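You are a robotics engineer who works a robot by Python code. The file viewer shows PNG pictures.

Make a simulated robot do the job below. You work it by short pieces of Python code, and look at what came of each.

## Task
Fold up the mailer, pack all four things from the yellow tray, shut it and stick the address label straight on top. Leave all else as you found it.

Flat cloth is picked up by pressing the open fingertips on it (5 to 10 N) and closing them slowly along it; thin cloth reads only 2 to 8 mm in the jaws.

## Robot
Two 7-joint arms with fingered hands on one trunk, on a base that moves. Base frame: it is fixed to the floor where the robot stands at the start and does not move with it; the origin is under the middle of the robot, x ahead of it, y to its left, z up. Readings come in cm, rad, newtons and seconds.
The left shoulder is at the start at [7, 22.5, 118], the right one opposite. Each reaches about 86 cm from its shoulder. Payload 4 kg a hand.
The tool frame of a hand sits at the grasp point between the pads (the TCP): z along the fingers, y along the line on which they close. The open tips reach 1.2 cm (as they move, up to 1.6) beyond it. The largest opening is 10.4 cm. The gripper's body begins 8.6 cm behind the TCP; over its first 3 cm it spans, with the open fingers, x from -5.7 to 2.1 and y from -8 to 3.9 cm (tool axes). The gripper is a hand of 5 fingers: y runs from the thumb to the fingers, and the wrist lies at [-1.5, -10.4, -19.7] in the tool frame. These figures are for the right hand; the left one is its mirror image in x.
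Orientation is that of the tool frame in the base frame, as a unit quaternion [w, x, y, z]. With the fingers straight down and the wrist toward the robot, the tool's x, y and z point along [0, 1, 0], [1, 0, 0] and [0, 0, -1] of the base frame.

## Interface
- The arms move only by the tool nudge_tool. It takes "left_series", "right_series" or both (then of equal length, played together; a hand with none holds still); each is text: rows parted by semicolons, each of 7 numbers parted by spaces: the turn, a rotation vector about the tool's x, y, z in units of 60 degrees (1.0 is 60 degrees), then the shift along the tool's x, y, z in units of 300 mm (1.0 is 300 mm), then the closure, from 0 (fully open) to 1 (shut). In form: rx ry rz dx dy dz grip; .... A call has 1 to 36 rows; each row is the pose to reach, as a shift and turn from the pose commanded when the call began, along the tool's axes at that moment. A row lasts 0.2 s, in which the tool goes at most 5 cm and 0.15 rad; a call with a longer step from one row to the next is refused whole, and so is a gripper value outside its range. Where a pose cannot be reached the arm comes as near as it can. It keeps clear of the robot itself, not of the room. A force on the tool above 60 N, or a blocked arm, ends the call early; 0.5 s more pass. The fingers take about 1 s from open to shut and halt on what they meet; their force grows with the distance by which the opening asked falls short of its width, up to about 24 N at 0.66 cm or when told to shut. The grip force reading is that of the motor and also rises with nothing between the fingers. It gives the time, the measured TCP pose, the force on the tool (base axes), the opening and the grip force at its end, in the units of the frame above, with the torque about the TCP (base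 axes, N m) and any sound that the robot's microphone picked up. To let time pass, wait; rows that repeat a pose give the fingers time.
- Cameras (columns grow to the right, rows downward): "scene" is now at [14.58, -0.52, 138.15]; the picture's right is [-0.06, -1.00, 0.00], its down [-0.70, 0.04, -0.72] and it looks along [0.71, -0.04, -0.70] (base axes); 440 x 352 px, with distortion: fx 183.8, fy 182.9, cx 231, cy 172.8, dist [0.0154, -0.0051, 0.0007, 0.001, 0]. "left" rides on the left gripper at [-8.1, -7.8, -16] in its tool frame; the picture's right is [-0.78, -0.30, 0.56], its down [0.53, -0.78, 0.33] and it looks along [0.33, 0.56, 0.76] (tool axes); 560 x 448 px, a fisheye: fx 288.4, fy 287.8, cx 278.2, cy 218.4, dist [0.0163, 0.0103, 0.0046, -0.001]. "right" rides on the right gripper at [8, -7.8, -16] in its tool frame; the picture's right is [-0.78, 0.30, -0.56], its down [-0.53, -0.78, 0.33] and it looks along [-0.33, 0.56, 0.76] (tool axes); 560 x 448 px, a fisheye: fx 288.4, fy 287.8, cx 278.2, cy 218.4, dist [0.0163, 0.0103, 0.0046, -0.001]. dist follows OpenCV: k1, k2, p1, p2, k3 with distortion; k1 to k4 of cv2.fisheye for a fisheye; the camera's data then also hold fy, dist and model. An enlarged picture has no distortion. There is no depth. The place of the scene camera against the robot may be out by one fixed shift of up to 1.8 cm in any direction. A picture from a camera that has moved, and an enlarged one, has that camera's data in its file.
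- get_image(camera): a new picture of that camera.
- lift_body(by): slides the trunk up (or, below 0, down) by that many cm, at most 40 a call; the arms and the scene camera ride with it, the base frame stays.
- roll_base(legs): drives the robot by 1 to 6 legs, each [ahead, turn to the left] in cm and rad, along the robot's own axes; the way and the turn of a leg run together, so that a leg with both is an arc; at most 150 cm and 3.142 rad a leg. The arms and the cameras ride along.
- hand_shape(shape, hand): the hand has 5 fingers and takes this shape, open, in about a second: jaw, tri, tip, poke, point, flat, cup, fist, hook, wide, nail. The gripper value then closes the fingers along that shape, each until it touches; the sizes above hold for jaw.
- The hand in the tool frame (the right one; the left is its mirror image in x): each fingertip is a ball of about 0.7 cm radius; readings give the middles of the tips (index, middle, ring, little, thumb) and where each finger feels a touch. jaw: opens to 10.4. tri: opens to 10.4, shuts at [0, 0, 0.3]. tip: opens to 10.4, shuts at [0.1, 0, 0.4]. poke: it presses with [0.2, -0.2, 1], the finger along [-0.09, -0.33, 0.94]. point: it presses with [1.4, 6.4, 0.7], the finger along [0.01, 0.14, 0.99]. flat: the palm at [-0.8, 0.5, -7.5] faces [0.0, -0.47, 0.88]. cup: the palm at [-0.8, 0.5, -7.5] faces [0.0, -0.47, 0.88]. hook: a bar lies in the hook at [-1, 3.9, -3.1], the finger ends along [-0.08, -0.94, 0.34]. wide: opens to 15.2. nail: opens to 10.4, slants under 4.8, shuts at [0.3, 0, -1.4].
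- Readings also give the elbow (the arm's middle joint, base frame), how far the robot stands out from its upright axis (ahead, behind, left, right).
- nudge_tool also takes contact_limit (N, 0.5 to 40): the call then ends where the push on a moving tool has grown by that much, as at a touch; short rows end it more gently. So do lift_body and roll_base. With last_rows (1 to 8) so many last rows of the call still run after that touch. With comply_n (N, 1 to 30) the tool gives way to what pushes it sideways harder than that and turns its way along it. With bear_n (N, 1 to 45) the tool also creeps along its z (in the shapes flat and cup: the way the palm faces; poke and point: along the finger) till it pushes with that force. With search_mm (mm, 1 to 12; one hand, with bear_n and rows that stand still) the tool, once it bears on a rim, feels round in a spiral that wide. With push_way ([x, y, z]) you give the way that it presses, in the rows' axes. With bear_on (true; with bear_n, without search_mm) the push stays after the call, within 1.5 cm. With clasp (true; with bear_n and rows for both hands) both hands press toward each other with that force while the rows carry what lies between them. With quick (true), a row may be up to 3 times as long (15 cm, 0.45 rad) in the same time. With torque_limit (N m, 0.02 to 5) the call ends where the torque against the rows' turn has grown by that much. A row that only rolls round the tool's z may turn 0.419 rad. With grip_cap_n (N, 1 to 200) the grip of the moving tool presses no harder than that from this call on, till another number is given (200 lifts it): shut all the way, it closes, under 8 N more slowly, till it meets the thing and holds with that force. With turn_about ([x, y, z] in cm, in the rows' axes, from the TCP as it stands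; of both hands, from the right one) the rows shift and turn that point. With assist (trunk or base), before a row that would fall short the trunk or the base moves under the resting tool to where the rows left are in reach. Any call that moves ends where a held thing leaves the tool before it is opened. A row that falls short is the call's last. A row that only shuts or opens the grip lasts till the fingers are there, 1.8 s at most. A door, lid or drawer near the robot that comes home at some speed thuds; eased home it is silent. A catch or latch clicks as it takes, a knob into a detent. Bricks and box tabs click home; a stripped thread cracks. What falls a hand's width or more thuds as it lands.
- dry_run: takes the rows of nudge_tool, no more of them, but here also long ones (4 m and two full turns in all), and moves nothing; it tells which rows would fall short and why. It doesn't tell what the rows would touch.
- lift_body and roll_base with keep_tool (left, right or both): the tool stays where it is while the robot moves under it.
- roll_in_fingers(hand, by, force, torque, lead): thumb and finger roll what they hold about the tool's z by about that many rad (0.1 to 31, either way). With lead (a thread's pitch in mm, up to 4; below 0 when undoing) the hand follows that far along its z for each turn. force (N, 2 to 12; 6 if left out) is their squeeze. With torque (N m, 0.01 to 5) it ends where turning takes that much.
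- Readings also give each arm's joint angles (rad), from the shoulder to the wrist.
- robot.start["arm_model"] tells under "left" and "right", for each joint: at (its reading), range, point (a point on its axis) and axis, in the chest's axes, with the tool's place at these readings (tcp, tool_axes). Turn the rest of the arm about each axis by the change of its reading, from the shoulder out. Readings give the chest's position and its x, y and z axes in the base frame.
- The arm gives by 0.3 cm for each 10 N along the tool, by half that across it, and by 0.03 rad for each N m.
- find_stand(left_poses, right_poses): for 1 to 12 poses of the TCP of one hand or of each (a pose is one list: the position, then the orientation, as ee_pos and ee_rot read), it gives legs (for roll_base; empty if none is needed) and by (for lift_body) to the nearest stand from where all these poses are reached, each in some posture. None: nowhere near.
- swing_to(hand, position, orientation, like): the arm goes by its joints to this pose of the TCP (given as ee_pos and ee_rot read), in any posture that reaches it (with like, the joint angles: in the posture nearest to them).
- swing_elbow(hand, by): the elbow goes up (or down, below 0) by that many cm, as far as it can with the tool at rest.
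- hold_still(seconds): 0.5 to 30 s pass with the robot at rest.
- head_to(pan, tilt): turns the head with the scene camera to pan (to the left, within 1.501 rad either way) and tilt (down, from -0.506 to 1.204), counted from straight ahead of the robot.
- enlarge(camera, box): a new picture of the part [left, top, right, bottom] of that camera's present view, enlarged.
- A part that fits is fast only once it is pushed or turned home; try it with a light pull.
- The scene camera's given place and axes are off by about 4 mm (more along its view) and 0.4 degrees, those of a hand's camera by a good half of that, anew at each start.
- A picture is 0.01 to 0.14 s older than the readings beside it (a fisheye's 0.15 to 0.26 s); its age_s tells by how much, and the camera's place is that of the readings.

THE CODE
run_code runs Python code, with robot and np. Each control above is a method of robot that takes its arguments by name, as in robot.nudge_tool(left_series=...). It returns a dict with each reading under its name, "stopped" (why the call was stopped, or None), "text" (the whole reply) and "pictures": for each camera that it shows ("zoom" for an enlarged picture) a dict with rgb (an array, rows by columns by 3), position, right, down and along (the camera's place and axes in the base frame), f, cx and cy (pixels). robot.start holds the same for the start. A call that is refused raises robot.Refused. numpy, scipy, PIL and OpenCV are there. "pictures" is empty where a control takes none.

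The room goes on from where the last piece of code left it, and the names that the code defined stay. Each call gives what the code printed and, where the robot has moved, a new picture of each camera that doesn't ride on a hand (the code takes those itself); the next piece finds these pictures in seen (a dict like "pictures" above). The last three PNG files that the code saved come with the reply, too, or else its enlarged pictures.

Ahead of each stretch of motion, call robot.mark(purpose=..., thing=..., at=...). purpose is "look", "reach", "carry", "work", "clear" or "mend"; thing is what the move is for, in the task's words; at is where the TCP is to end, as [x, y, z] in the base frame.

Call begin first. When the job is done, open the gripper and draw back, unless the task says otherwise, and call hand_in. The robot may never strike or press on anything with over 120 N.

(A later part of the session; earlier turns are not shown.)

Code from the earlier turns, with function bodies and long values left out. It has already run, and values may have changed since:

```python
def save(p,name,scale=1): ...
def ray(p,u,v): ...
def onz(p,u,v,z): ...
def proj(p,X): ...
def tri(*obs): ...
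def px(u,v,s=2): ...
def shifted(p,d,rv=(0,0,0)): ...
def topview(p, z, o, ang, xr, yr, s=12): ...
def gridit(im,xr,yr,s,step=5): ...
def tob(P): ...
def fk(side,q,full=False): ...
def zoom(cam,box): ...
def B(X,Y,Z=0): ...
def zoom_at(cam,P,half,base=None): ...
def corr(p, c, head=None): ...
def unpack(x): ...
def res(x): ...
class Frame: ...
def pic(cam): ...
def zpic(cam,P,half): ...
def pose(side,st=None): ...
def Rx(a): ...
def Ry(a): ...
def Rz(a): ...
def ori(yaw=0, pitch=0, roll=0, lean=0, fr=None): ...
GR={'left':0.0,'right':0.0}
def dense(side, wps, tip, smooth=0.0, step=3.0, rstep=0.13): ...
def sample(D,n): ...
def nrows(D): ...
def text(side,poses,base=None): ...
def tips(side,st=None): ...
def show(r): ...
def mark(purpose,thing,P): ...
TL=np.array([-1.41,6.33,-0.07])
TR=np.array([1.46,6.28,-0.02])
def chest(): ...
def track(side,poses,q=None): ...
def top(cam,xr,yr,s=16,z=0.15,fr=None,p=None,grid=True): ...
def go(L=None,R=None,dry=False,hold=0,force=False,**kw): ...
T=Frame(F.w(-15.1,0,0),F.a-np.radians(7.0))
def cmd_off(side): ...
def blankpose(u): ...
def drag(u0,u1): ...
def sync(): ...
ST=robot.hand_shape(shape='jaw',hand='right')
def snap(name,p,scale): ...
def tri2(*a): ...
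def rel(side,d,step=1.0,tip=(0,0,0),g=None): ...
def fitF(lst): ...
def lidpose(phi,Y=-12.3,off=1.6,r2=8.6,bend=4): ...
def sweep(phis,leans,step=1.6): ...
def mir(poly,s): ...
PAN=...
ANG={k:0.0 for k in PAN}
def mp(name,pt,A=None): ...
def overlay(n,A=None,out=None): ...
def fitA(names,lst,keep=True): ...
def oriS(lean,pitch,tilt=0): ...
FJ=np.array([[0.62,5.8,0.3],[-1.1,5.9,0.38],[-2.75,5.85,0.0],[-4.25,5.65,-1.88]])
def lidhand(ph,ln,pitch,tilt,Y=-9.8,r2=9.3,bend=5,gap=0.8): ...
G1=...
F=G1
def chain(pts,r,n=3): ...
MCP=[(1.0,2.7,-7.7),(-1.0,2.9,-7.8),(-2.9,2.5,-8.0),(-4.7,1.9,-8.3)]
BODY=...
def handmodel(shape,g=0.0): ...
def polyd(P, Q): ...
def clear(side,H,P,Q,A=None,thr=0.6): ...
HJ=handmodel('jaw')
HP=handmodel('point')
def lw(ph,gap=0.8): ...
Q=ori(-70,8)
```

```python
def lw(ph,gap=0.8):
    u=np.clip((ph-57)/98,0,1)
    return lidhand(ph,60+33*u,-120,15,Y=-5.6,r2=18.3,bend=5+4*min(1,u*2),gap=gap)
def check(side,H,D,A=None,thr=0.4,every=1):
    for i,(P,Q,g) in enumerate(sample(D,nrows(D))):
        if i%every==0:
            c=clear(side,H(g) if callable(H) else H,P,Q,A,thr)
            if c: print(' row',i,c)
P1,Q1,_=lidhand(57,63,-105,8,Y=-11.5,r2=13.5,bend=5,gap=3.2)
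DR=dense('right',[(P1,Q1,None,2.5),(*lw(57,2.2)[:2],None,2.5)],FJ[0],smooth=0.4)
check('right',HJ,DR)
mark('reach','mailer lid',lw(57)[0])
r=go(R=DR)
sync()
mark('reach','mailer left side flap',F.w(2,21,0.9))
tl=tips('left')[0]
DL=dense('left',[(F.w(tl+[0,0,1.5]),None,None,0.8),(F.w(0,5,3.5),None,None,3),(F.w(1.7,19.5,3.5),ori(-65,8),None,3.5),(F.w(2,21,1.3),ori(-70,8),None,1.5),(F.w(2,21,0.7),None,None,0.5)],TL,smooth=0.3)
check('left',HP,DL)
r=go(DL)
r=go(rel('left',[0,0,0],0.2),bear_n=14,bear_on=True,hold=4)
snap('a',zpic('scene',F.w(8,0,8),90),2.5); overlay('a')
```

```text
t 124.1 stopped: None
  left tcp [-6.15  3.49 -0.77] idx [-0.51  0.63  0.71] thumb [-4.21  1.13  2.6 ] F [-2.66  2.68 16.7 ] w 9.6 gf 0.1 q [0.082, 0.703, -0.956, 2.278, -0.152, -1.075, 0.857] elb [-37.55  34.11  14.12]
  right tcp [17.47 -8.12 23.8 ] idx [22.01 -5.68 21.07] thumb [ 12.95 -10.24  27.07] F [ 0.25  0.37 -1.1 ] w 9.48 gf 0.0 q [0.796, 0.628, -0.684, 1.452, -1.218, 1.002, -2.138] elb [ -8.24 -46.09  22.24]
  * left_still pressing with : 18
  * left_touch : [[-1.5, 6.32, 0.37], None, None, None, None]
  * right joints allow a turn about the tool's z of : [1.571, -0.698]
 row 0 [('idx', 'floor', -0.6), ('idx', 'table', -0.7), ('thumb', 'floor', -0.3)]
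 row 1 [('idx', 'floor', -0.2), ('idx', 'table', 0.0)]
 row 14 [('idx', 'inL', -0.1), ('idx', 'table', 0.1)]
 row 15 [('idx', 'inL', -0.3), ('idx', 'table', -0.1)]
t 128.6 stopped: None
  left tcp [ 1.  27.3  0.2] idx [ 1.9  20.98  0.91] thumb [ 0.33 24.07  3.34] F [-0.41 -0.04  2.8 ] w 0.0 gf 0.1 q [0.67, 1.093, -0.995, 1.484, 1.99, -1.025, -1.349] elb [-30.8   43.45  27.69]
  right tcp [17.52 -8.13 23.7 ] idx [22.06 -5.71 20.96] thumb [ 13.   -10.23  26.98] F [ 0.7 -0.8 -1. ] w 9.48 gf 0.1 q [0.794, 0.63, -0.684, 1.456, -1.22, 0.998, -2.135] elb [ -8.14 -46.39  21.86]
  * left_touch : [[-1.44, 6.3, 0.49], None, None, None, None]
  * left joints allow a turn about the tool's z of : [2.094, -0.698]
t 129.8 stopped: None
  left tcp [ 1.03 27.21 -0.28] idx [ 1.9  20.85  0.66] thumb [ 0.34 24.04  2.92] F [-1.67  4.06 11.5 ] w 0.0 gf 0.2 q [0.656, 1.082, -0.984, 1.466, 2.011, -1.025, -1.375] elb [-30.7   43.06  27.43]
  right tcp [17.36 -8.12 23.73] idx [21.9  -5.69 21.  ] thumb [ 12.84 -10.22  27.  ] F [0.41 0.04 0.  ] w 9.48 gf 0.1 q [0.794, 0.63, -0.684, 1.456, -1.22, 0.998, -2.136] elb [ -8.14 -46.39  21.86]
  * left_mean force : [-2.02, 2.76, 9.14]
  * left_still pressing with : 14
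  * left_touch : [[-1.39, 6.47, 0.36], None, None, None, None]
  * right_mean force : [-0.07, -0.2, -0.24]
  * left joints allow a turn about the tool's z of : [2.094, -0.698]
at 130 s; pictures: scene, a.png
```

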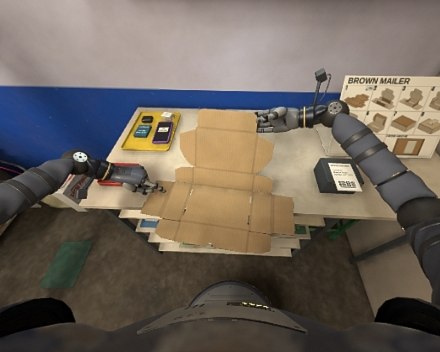

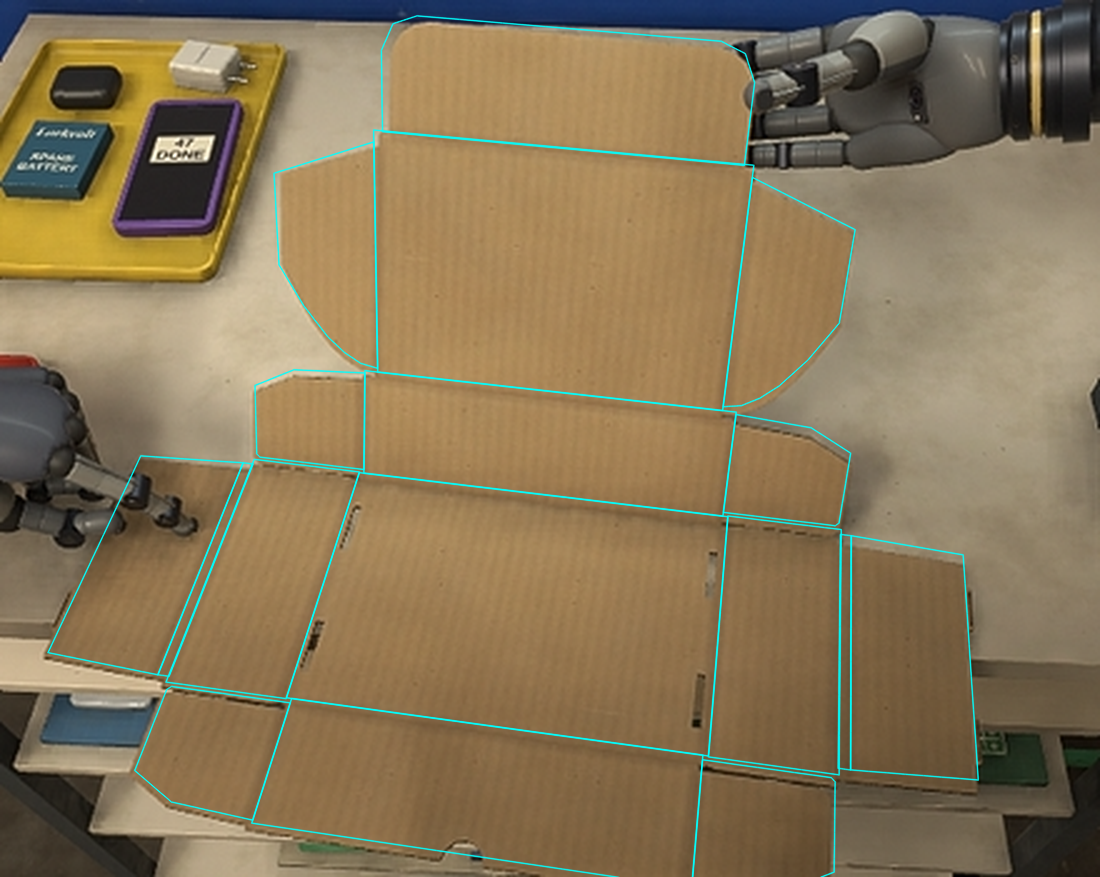

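```python
F=fitF([('a',701,765,(-7.59,-11.31)),('a',723,523,(7.57,-11.3)),('a',976,792,(-6.95,-25.65)),('a',963,563,(6.69,-25.64)),('a',45,655,(-6.93,25.62)),('a',289,704,(-7.56,11.33))])
fitA(['back','lid'],[('a',732,418,'back',(14.25,-11.25)),('a',366,377,'back',(14.25,11.25)),('a',754,167,'lid',(28.75,-10.45)),('a',376,133,'lid',(28.75,10.45))])
mark('work','mailer back wall',lw(155)[0])
r=go(R=dense('right',[(*lw(ph)[:2],None,2.2) for ph in range(59,116,8)],FJ[0],rstep=0.1),hold=2)
snap('a',zpic('scene',F.w(2,0,8),100),2.5); overlay('a',dict(ANG,back=115,lid=9)); snap('c',pic('left'),2); overlay('c',dict(ANG,back=115,lid=9))
```

```text
in F [-0.36  0.03  0.  ] dang -0.46 in T [2.12 2.67 0.  ] -6.23 res 0.16
{'back': np.float64(57.4), 'lid': np.float64(2.4)} res [ 4.  0. -2. -3.  1.  2.  0. -2.]
t 133.4 stopped: None
  left tcp [ 1.3  26.95 -0.24] idx [ 2.31 20.46  0.67] thumb [ 0.63 23.8   2.97] F [-1.37  1.08 14.1 ] w 0.0 gf 0.0 q [0.653, 1.079, -0.981, 1.463, 2.016, -1.023, -1.382] elb [-30.67  42.59  27.19]
  right tcp [-7.55 -8.72 24.39] idx [-2.69 -5.76 23.27] thumb [-12.69 -11.25  26.08] F [-0.11 -0.09  0.  ] w 9.48 gf 0.1 q [0.293, 1.077, -0.644, 2.417, -1.574, 0.506, -1.969] elb [-20.35 -58.66  24.64]
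  * left_mean force : [-1.41, 1.21, 14.18]
  * left_still pressing with : 14
  * left_touch : [[-1.4, 6.4, 0.44], None, None, None, None]
  * right_mean force : [0.33, 0.34, 0.1]
  * right_touch : [None, None, [-3.03, 5.53, 0.33], None, None]
  * right joints allow a turn about the tool's z of : [6.283, -0.524]
at 135 s; pictures: scene, a.png, c.png
```

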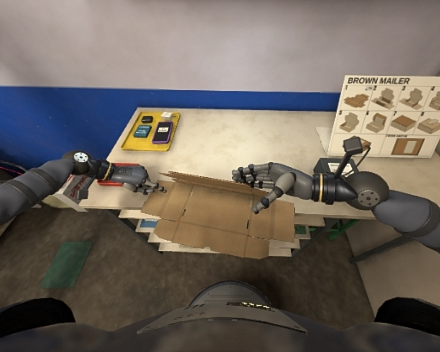

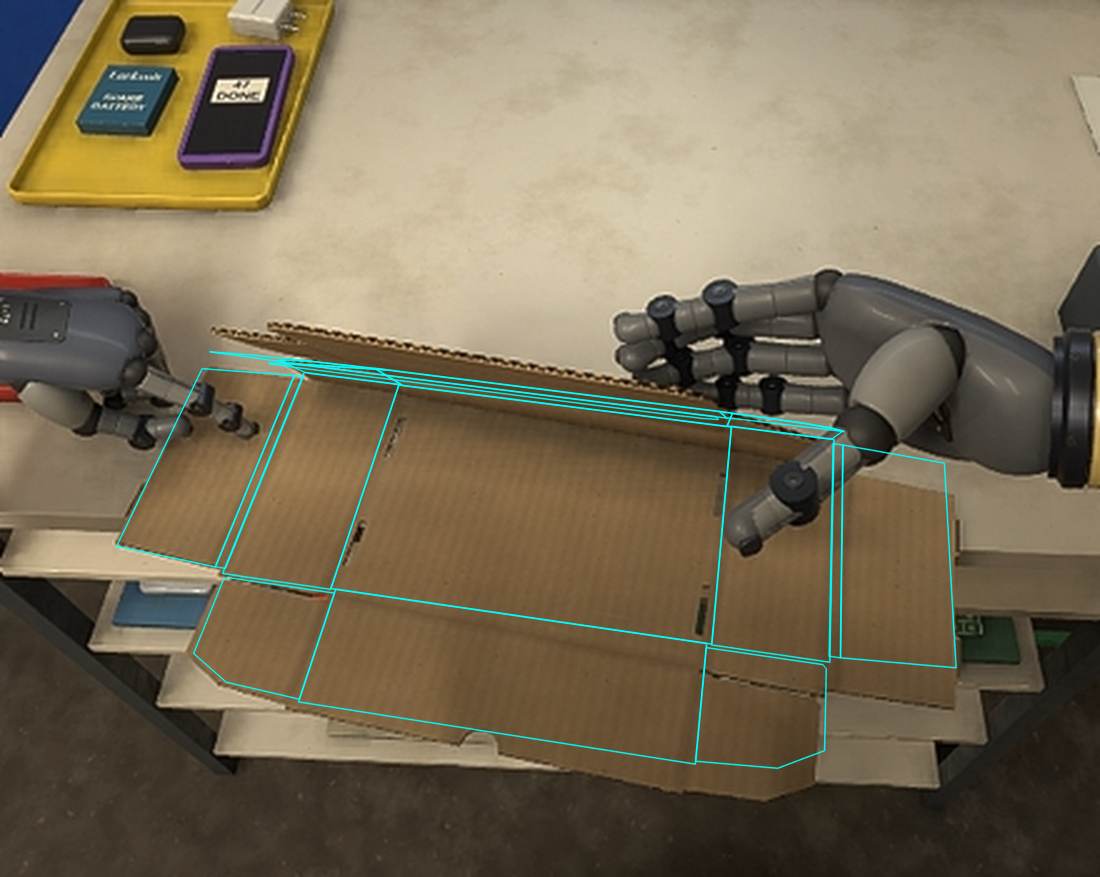

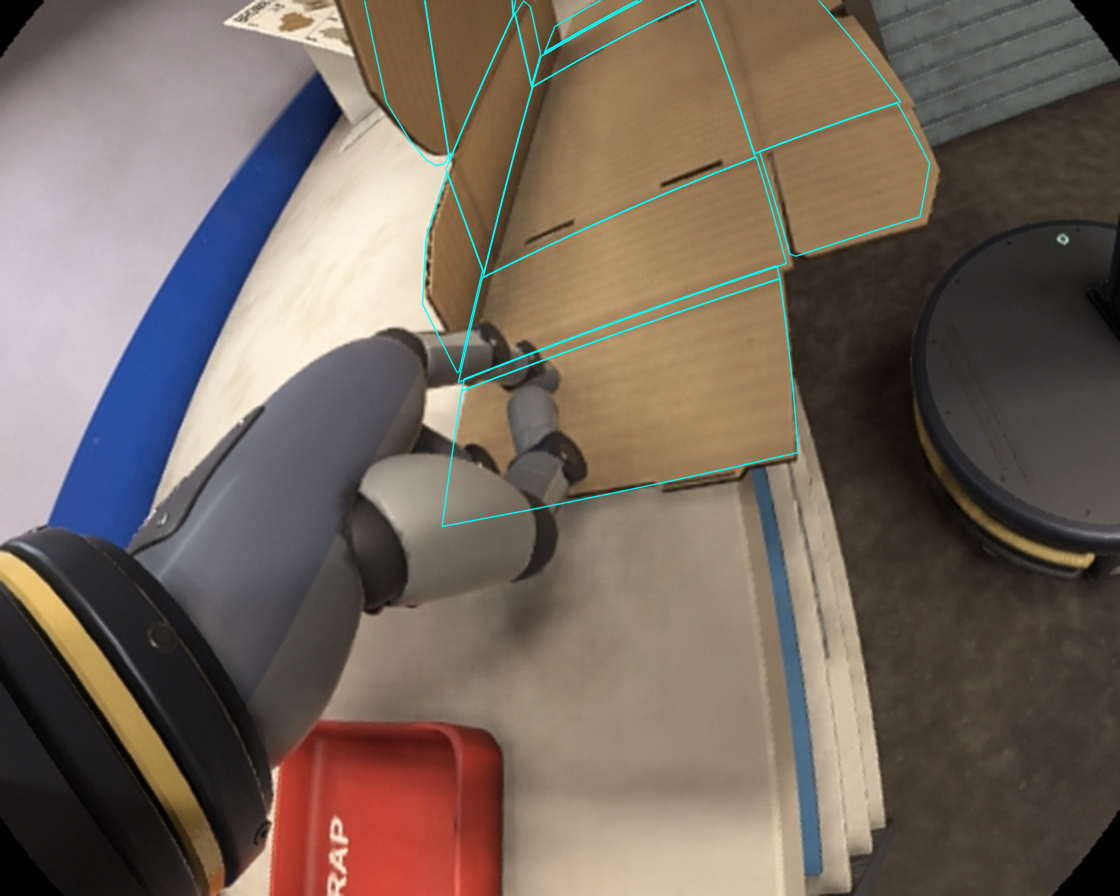

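```python
F=fitF([('a',699,672,(-7.59,-11.31)),('a',953,708,(-6.95,-25.65)),('a',954,495,(6.69,-25.64)),('a',116,545,(-6.93,25.62)),('a',331,596,(-7.56,11.33)),('a',203,367,(6.68,25.59))])
ANG['back']=112;ANG['lid']=5
fitA(['back','lid'],[('c',446,172,'back',(14.25,11.25)),('a',212,329,'dustL',(25.8,16.3)),('c',427,296,'earBL',(12.5,18.2))])
print(tips('right')[2], F.b(lw(112)[0]),tips('right')[0])
def lw(ph,gap=0.8):
    u=np.clip((ph-57)/98,0,1)
    return lidhand(ph,60+33*u,-120,15,Y=-5.6,r2=18.3,bend=6,gap=gap)
wp=[(*lw(ph)[:2],None,2.6) for ph in(118,126,134,140,144)]+[(*lw(ph)[:2],None,3.2) for ph in(136,126,116,106,96,86,76,70)]
DR=dense('right',wp,FJ[0],rstep=0.11)
ps=go(R=DR,dry=True)
```

```text
in F [-1.02 -0.09  0.  ] dang -2.65 in T [1.09 2.69 0.  ] -8.88 res 0.39
{'back': np.float64(112.1), 'lid': np.float64(6.7)} res [  2. -11.   2.   0.  -5.   0.]
[-1.73 -6.8  20.03] [-1.85 -5.6  23.64] [-1.4  -5.74 23.27]
16 rows: right hand would fall short: row 2, 3, 4, 5, 6, 7, 8 (row 2: joint 4 at its end (1 is at the shoulder); short by 0.8 cm and 0.017 rad; another posture of the arm reaches the last pose; with assist the robot looks for a place from which the rows are in reach)
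  end right q [ 0.64  0.83 -0.65  1.89 -1.33  0.81 -1.93] elb [ -9.08 -52.63  22.46] wr [ 10.95 -30.24  30.35] maxerr 2.6234617392512174
at 137 s; pictures: scene
```

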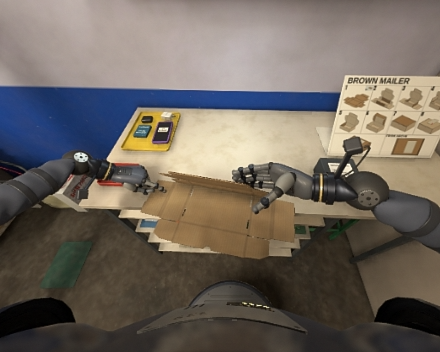

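```python
def lw(ph,gap=0.8):
    u=np.clip((ph-57)/98,0,1); v=np.clip((ph-110)/22,0,1)
    return lidhand(ph,60+30*u,-120-10*v,15-11*v,Y=-5.6,r2=18.3-0.8*v,bend=6,gap=gap)
for ph in(120,132,144):
    P,Q,d=lw(ph); print(ph,clear('right',HJ,P-Q@FJ[0],Q,dict(ANG,back=ph,lid=6)))
wp=[(*lw(ph)[:2],None,2.6) for ph in(118,126,134,140,144)]+[(*lw(ph)[:2],None,3.2) for ph in(136,126,116,106,96,86,76,70)]
DR=dense('right',wp,FJ[0],rstep=0.11)
r=go(R=DR)
snap('a',zpic('scene',F.w(2,0,8),100),2.5); snap('c',pic('left'),2)
```

```text
120 [('ring', 'tuck', 0.3), ('lit', 'lid', -0.0), ('lit', 'tuck', 0.1)]
132 [('palm', 'dustR', 0.3), ('ring', 'tuck', 0.6), ('lit', 'lid', -0.0), ('lit', 'tuck', 0.3)]
144 [('palm', 'dustR', 0.3), ('lit', 'lid', -0.0), ('lit', 'tuck', 0.0)]
t 142.8 stopped: None
  left tcp [ 1.18 27.07 -0.14] idx [ 2.3  20.81  0.81] thumb [ 0.65 23.89  3.08] F [-0.91 -1.33 15.1 ] w 0.0 gf 0.1 q [0.653, 1.079, -0.981, 1.466, 2.018, -1.021, -1.379] elb [-31.59  41.27  27.19]
  right tcp [10.49 -8.31 26.26] idx [15.1  -5.71 23.89] thumb [  5.78 -10.45  29.25] F [ 0.16  0.69 -0.2 ] w 9.49 gf 0.1 q [0.588, 0.782, -0.571, 1.908, -1.401, 0.869, -1.88] elb [ -9.2  -51.96  21.  ]
  * left_still pressing with : 14
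  * left_touch : [[-1.43, 6.38, 0.47], None, None, None, None]
  * right joints allow a turn about the tool's z of : [2.618, -0.873]
at 144 s; pictures: scene, a.png, c.png
```

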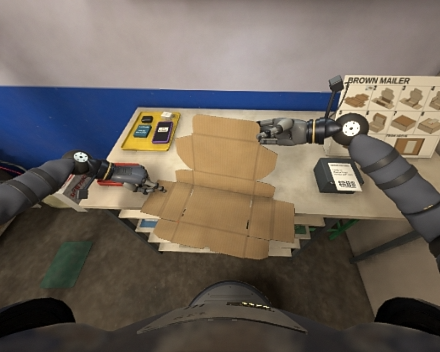

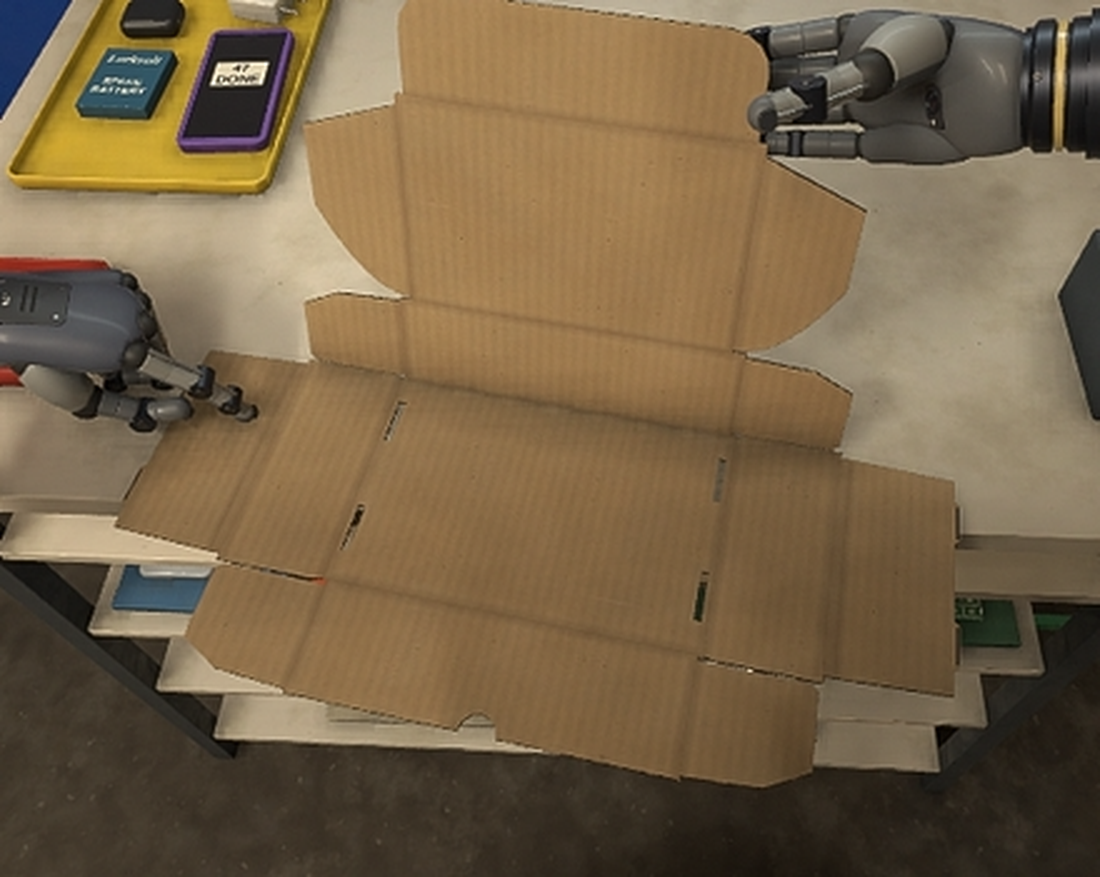

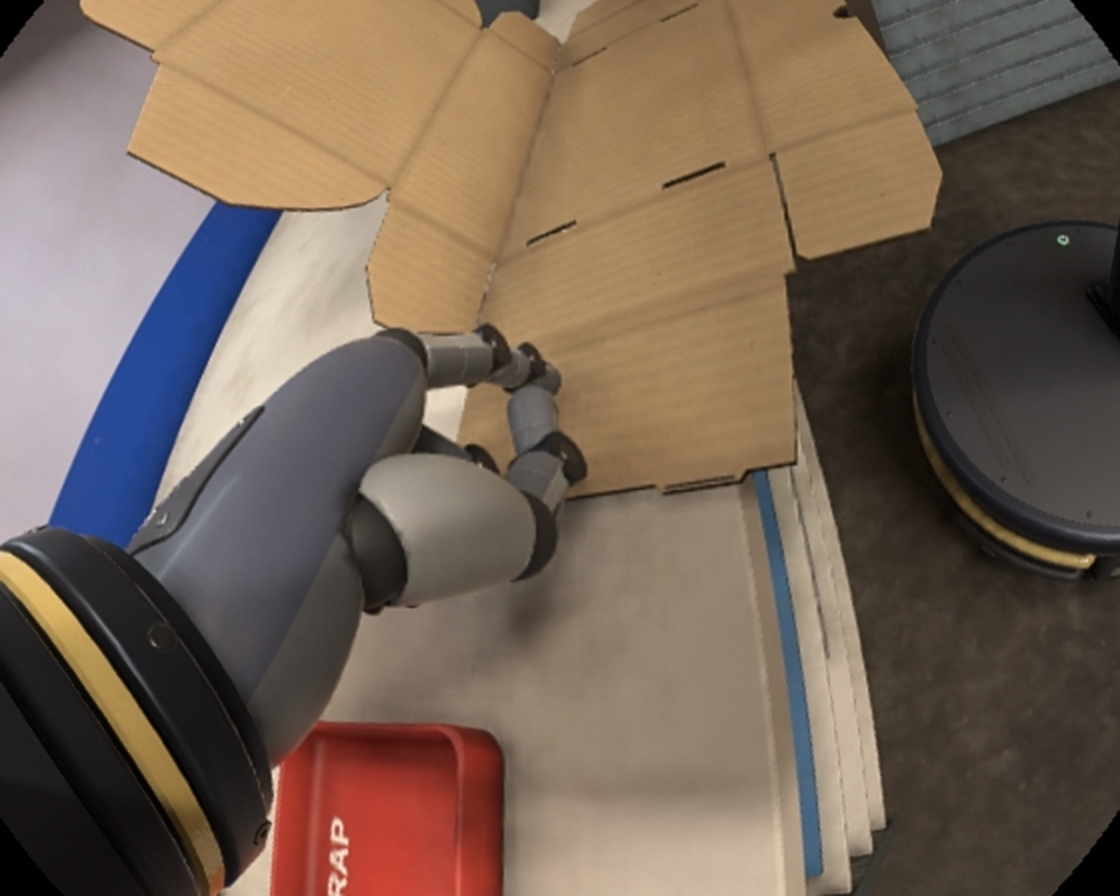

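```python
F=fitF([('a',698,659,(-7.59,-11.31)),('a',953,696,(-6.95,-25.65)),('a',954,482,(6.69,-25.64)),('a',115,525,(-6.93,25.62)),('a',324,579,(-7.56,11.33)),('a',211,351,(6.68,25.59)),('c',773,154,(-7.56,11.33))])
ANG['back']=75;ANG['lid']=0
fitA(['back','lid'],[('c',388,191,'back',(14.25,11.25)),('c',128,153,'dustL',(25.8,16.3)),('a',747,353,'back',(14.25,-11.25)),('a',866,211,'dustR',(25.8,-16.3)),('a',304,125,'dustL',(25.8,16.3)),('c',368,266,'earBL',(13.8,15.7))])
overlay('a'); overlay('c')
p,R=pose('right'); print(clear('right',HJ,p,R,thr=2)); snap('b',pic('right'),2); overlay('b')
```

```text
in F [-0.13 -0.02  0.  ] dang -0.53 in T [0.96 2.69 0.  ] -9.41 res 0.2
{'back': np.float64(76.2), 'lid': np.float64(-2.9)} res [-1.  4. -2. -2. -2.  4.  1. -3. -0.  1. -3. -4.]
[('palm', 'dustR', 2.0), ('idx', 'tuck', 0.2), ('mid', 'lid', 1.4), ('mid', 'tuck', -0.1), ('ring', 'lid', 0.1), ('ring', 'tuck', -0.2), ('ring', 'dustR', 1.6), ('lit', 'lid', 0.2), ('lit', 'tuck', 0.3), ('lit', 'dustR', 0.7)]
at 146 s; pictures: a.png, c.png, b.png
```

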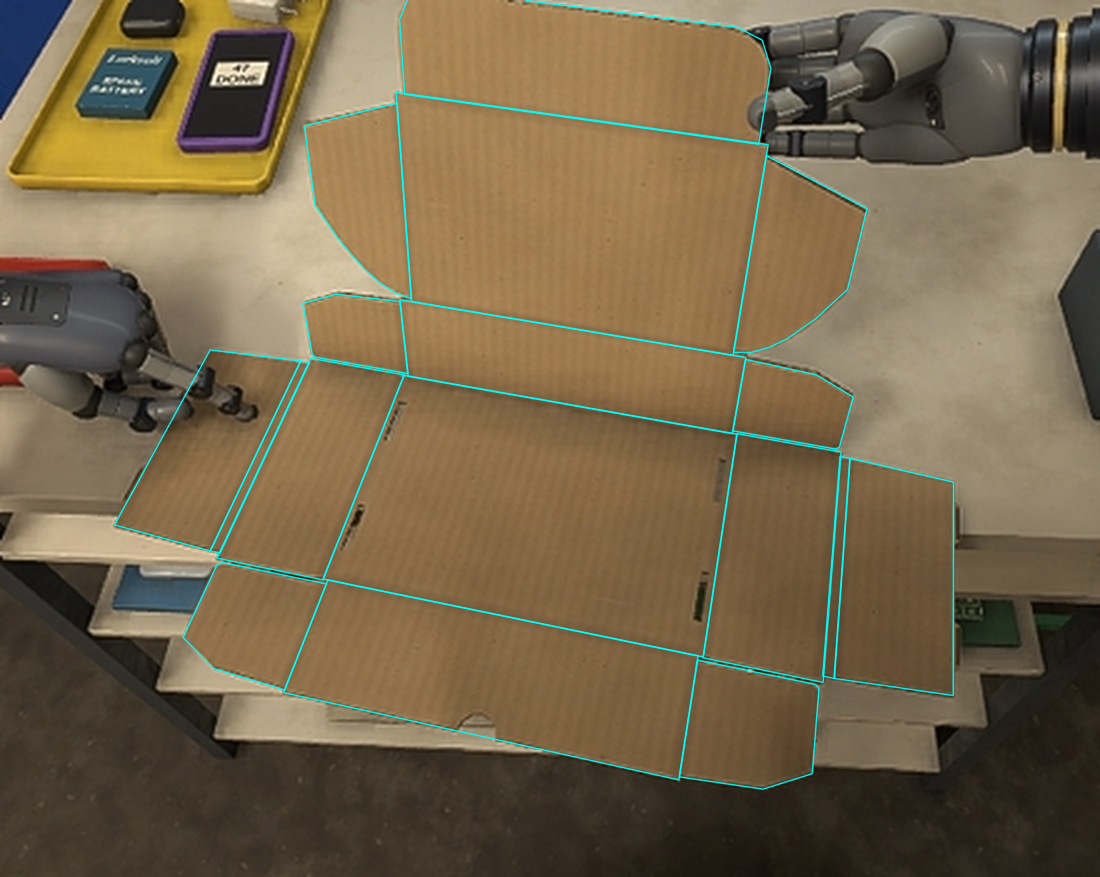

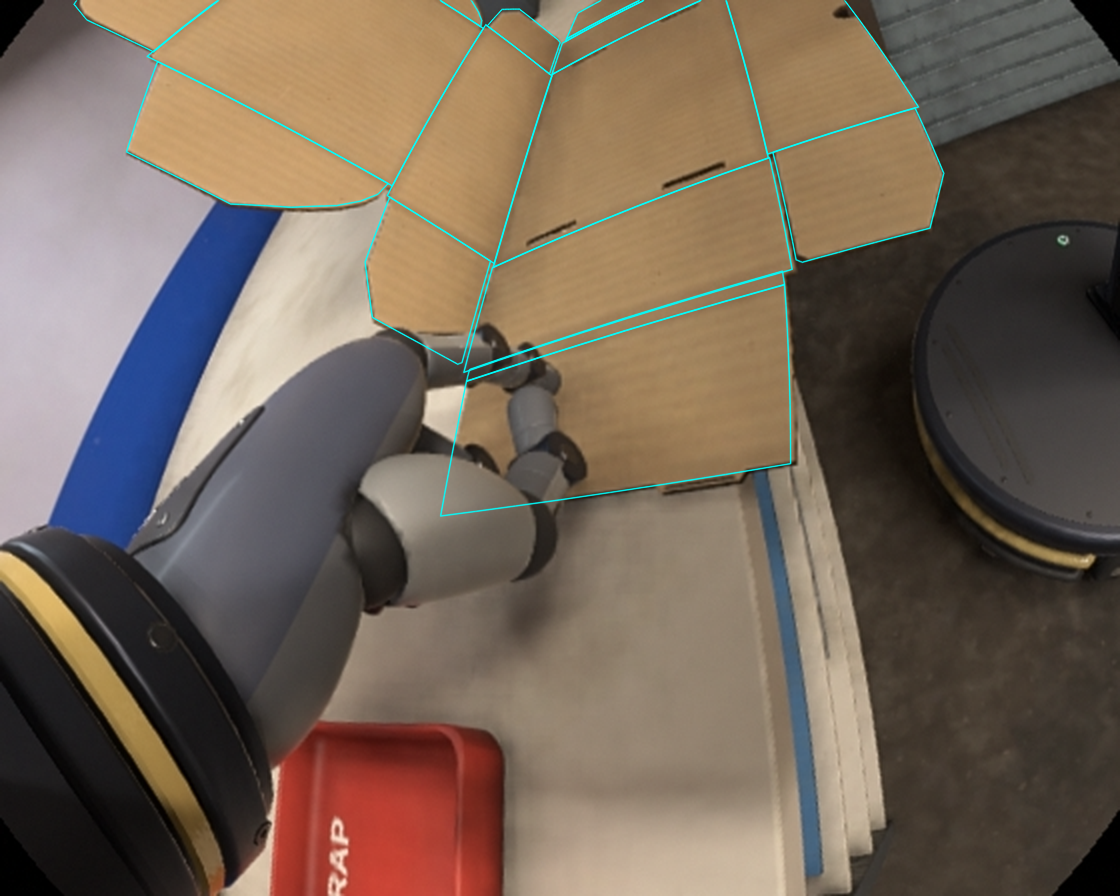

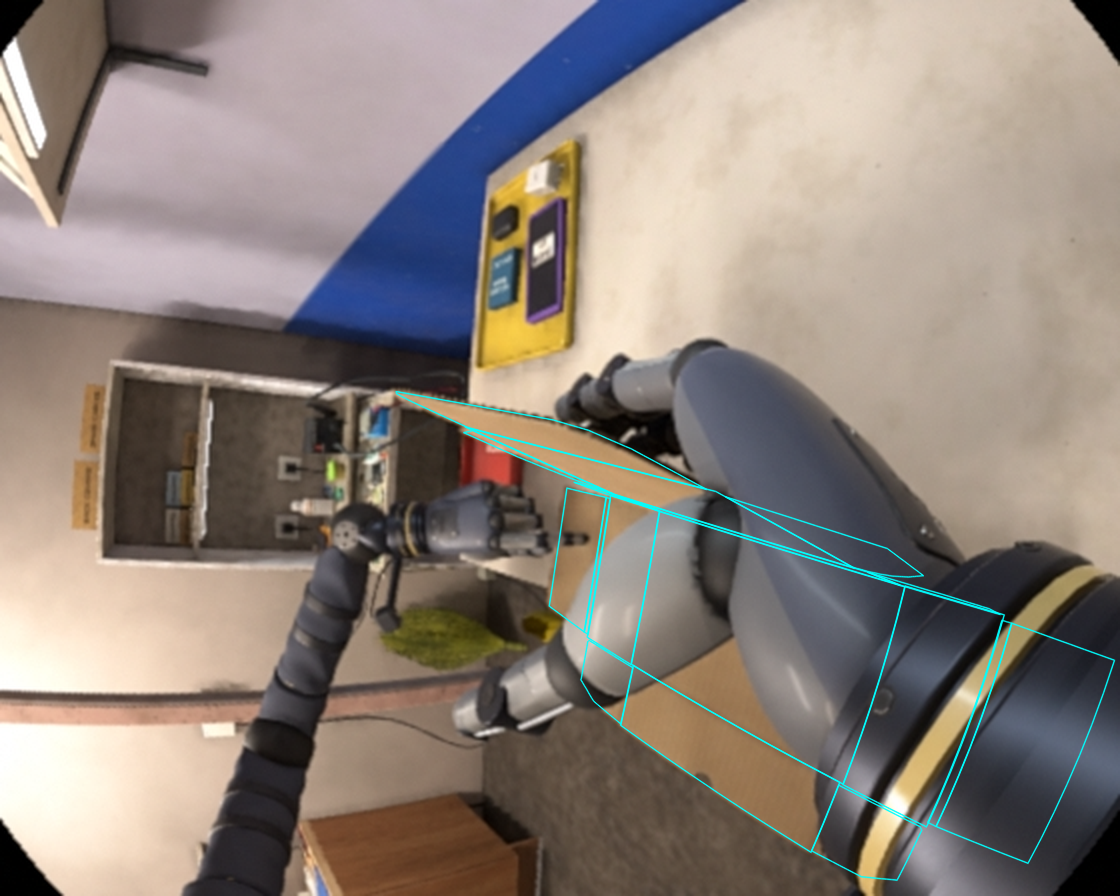

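```python
ANG['back']=75;ANG['lid']=-1.5
tl=tips('left')[0]; Lw=F.w(tl[0],tl[1],0)
def rotF(G,P,da): return Frame(P+Rz(da)@(G.c-P),G.a+np.radians(da))
F2=rotF(F,Lw,9.6); print(T.b(F2.c),np.degrees(F2.a-T.a))
p,R=pose('right'); t0=F.b(p+R@TR); print(t0)
Qf=ori(-130,-25,fr=T)
D1=dense('right',[(F.w(t0+[2.5,-3,0.3]),None,None,2.5),(F.w(15,-19,22),oriS(45,-95,10),None,4)],TR,smooth=0.4)
check('right',HJ,D1)
mark('mend','mailer blank',F2.w(-8,-22.5,-1))
r=go(R=D1)
ST=robot.hand_shape(shape='point',hand='right'); GR['right']=0
D2=dense('right',[(F.w(2,-24,13),ori(-110,-50),None,4),(F.w(-8.5,-22.5,4),Qf,None,4),(F.w(-9,-22.5,-0.9),None,None,2)],TR,smooth=0.5)
check('right',HP,D2)
ps=go(R=D2,dry=True)
```

```text
[4.41 2.03 0.  ] 0.1877955253911081
[16.21 -5.43 24.4 ]
t 147.4 stopped: None
  left tcp [ 1.05 27.09 -0.14] idx [ 2.29 20.94  0.72] thumb [ 0.55 23.91  3.08] F [-0.25 -0.68 15.2 ] w 9.62 gf 0.1 q [0.653, 1.079, -0.981, 1.466, 2.018, -1.021, -1.379] elb [-31.84  41.    27.19]
  right tcp [  9.9  -18.75  25.35] idx [ 14.35 -18.58  21.64] thumb [  5.71 -18.42  29.58] F [-1.43 -0.3  -0.1 ] w 9.49 gf 0.0 q [0.363, 1.278, -0.447, 2.236, -1.632, 0.672, -1.176] elb [-16.01 -62.08  31.3 ]
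  * left_still pressing with : 14
  * left_touch : [[-1.38, 6.43, 0.48], None, None, None, None]
  * right joints allow a turn about the tool's z of : [6.283, -3.142]
17 rows: every row is in reach
  end right q [ 1.04  0.63 -1.65  2.25 -1.99  1.69  0.83] elb [ -0.98 -45.31  25.74] wr [ -8.07 -15.11  24.03] maxerr 3.592459381734991e-14
at 149 s; pictures: scene
```

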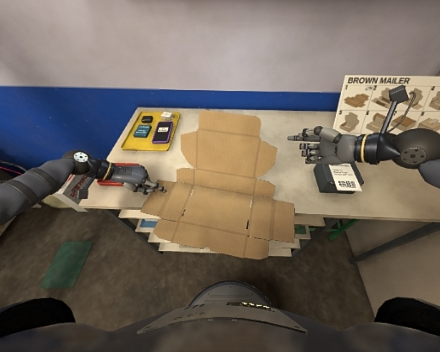

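```python
r=go(R=D2)
wp=[(rotF(F,Lw,a).w(-8.0,-22.5,-0.9),None,None,1.3) for a in(0,3,6,9.8)]
r=go(R=dense('right',wp,TR))
F=F2
snap('a',zpic('scene',F.w(2,0,8),100),2.5); snap('c',pic('left'),2); overlay('a'); overlay('c')
```

```text
t 152.9 stopped: None
  left tcp [ 1.05 27.1  -0.15] idx [ 2.37 20.81  0.71] thumb [ 0.57 23.92  3.07] F [ 0.   0.  14.4] w 9.62 gf 0.0 q [0.653, 1.08, -0.981, 1.468, 2.016, -1.019, -1.377] elb [-31.84  41.    27.19]
  right tcp [ -7.53 -16.98   1.79] idx [ -9.17 -22.57  -0.87] thumb [ -7.99 -21.29   2.87] F [-0.75  0.66 -0.6 ] w 0.0 gf 0.0 q [0.977, 0.63, -1.59, 2.262, -2.025, 1.74, 0.812] elb [ -1.53 -45.29  24.52]
  * left_still pressing with : 14
  * left_touch : [[-1.41, 6.37, 0.36], None, None, None, None]
  * right joints allow a turn about the tool's z of : [3.84, -1.222]
t 154.9 stopped: None
  left tcp [ 1.09 27.1  -0.17] idx [ 2.44 20.9   0.72] thumb [ 0.61 23.91  3.05] F [ 1.37 -0.4  15.2 ] w 0.03 gf 0.0 q [0.651, 1.079, -0.979, 1.466, 2.016, -1.019, -1.377] elb [-31.89  41.16  26.95]
  right tcp [  1.17 -17.91   1.76] idx [ -0.47 -23.45  -0.91] thumb [  0.73 -22.22   2.83] F [-0.93 -0.43  0.2 ] w 9.61 gf 0.0 q [1.07, 0.686, -1.539, 2.051, -1.939, 1.677, 0.55] elb [ -0.72 -47.14  27.3 ]
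  * left_still pressing with : 14
  * left_touch : [[-1.46, 6.42, 0.41], None, None, None, None]
  * right_touch : [[1.77, 5.66, -0.92], None, None, None, None]
  * right joints allow a turn about the tool's z of : [2.618, -1.571]
at 155 s; pictures: scene, a.png, c.png
```

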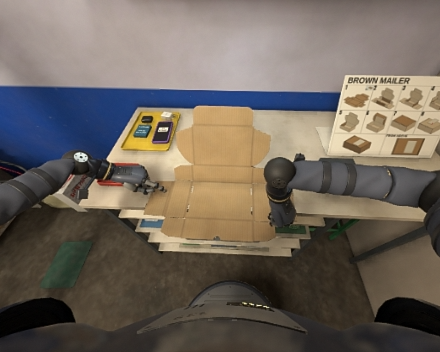

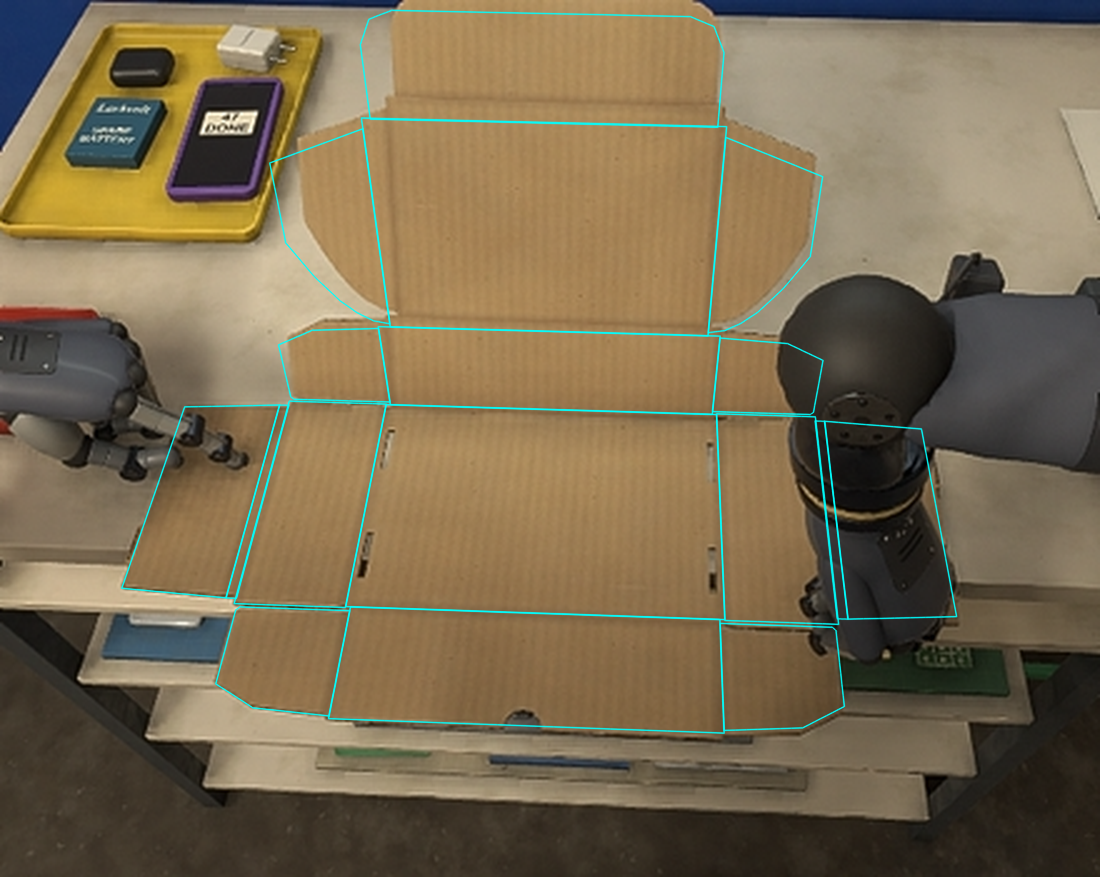

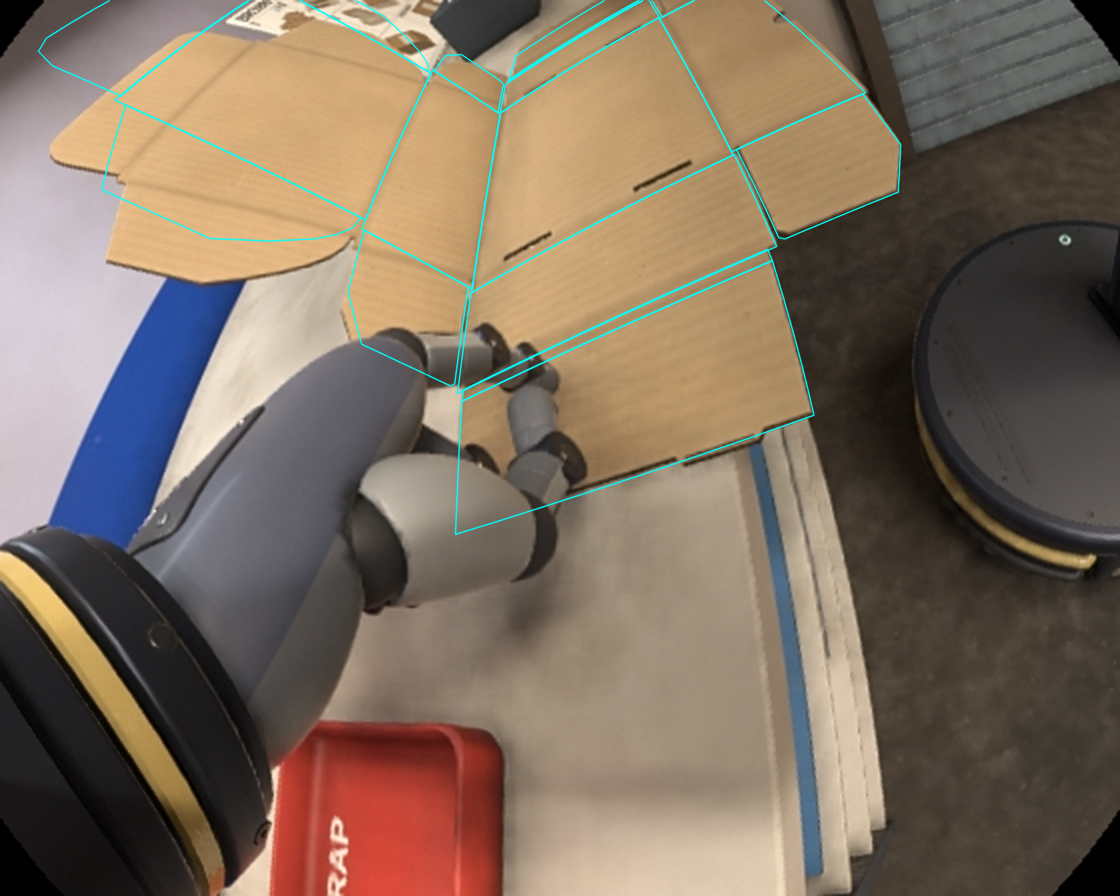

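```python
fitA(['back','lid'],[('c',355,243,'back',(14.25,11.25)),('c',107,260,'dustL',(25.8,16.3)),('a',817,157,'dustR',(25.8,-16.3)),('a',297,139,'dustL',(25.8,16.3)),('c',342,308,'earBL',(13.8,15.7)),('a',387,96,'lid',(28.75,10.45))])
```

```text
{'back': np.float64(65.9), 'lid': np.float64(-9.0)} res [-1. -0. -4.  3. -6. -4. -5.  2. -2. -3. -6. -2.]
at 155 s; pictures: none, as the robot has not moved
```

```python
snap('b',zpic('left',F.w(14,5,9),130),2); overlay('b'); overlay('a')
```

```text
at 155 s; pictures: b.png, a.png
```

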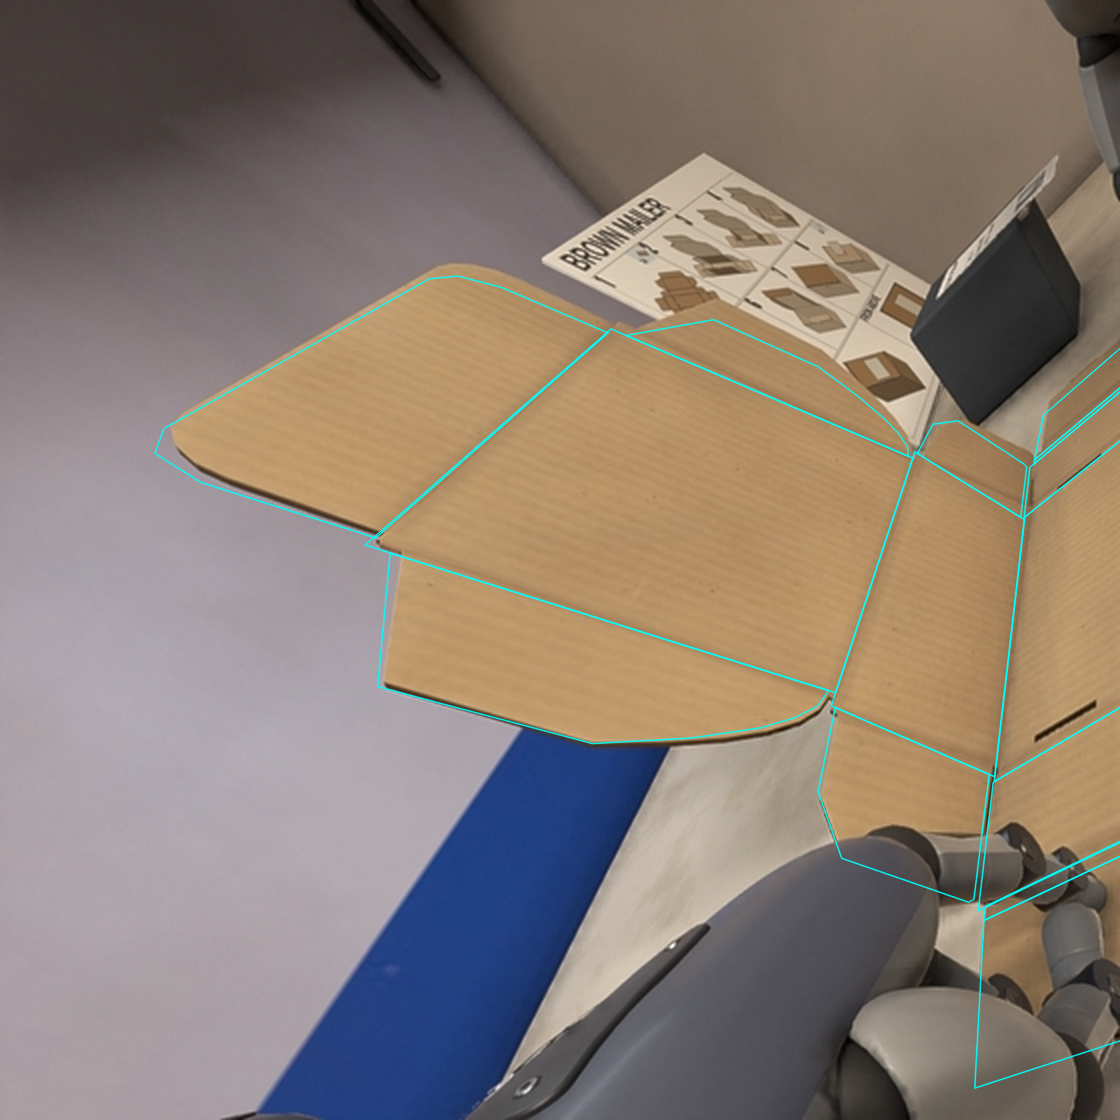

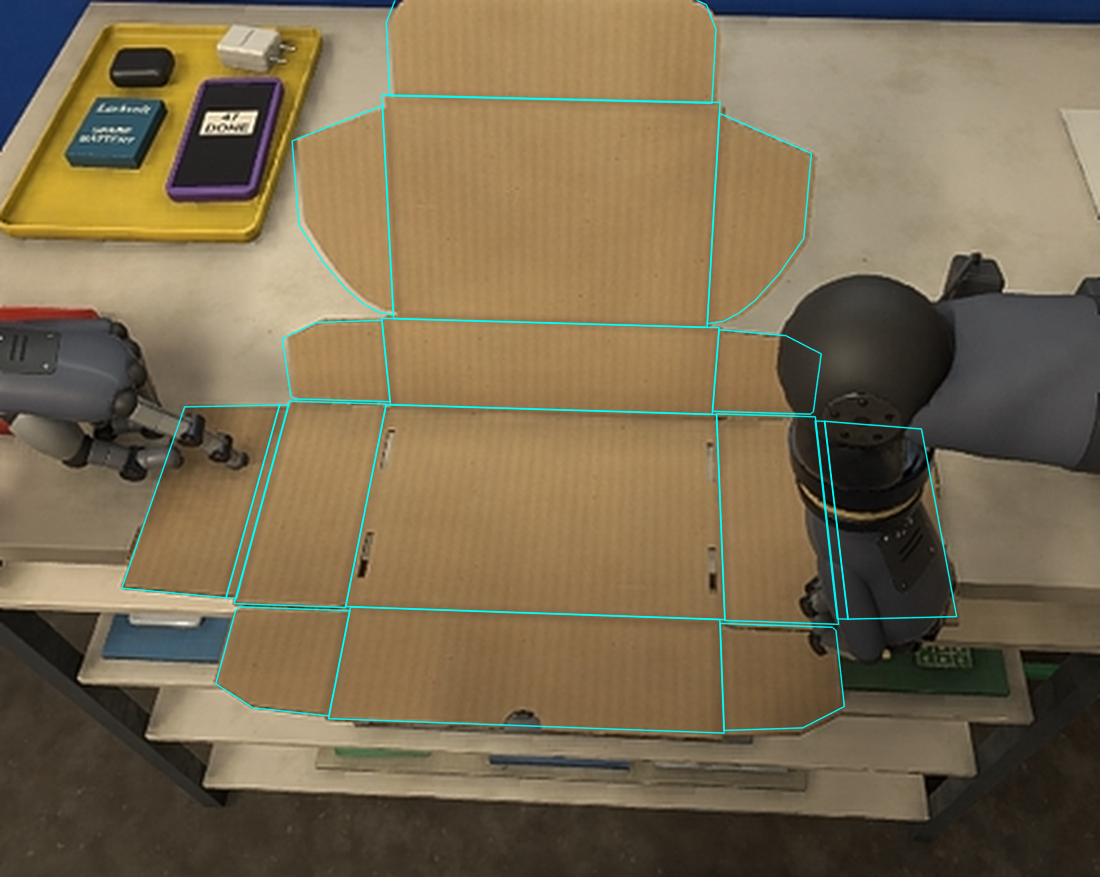

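```python
ST=robot.hold_still(seconds=5)
snap('b',zpic('left',F.w(14,5,9),130),2); overlay('b')
```

```text
at 160 s; pictures: scene, b.png
```

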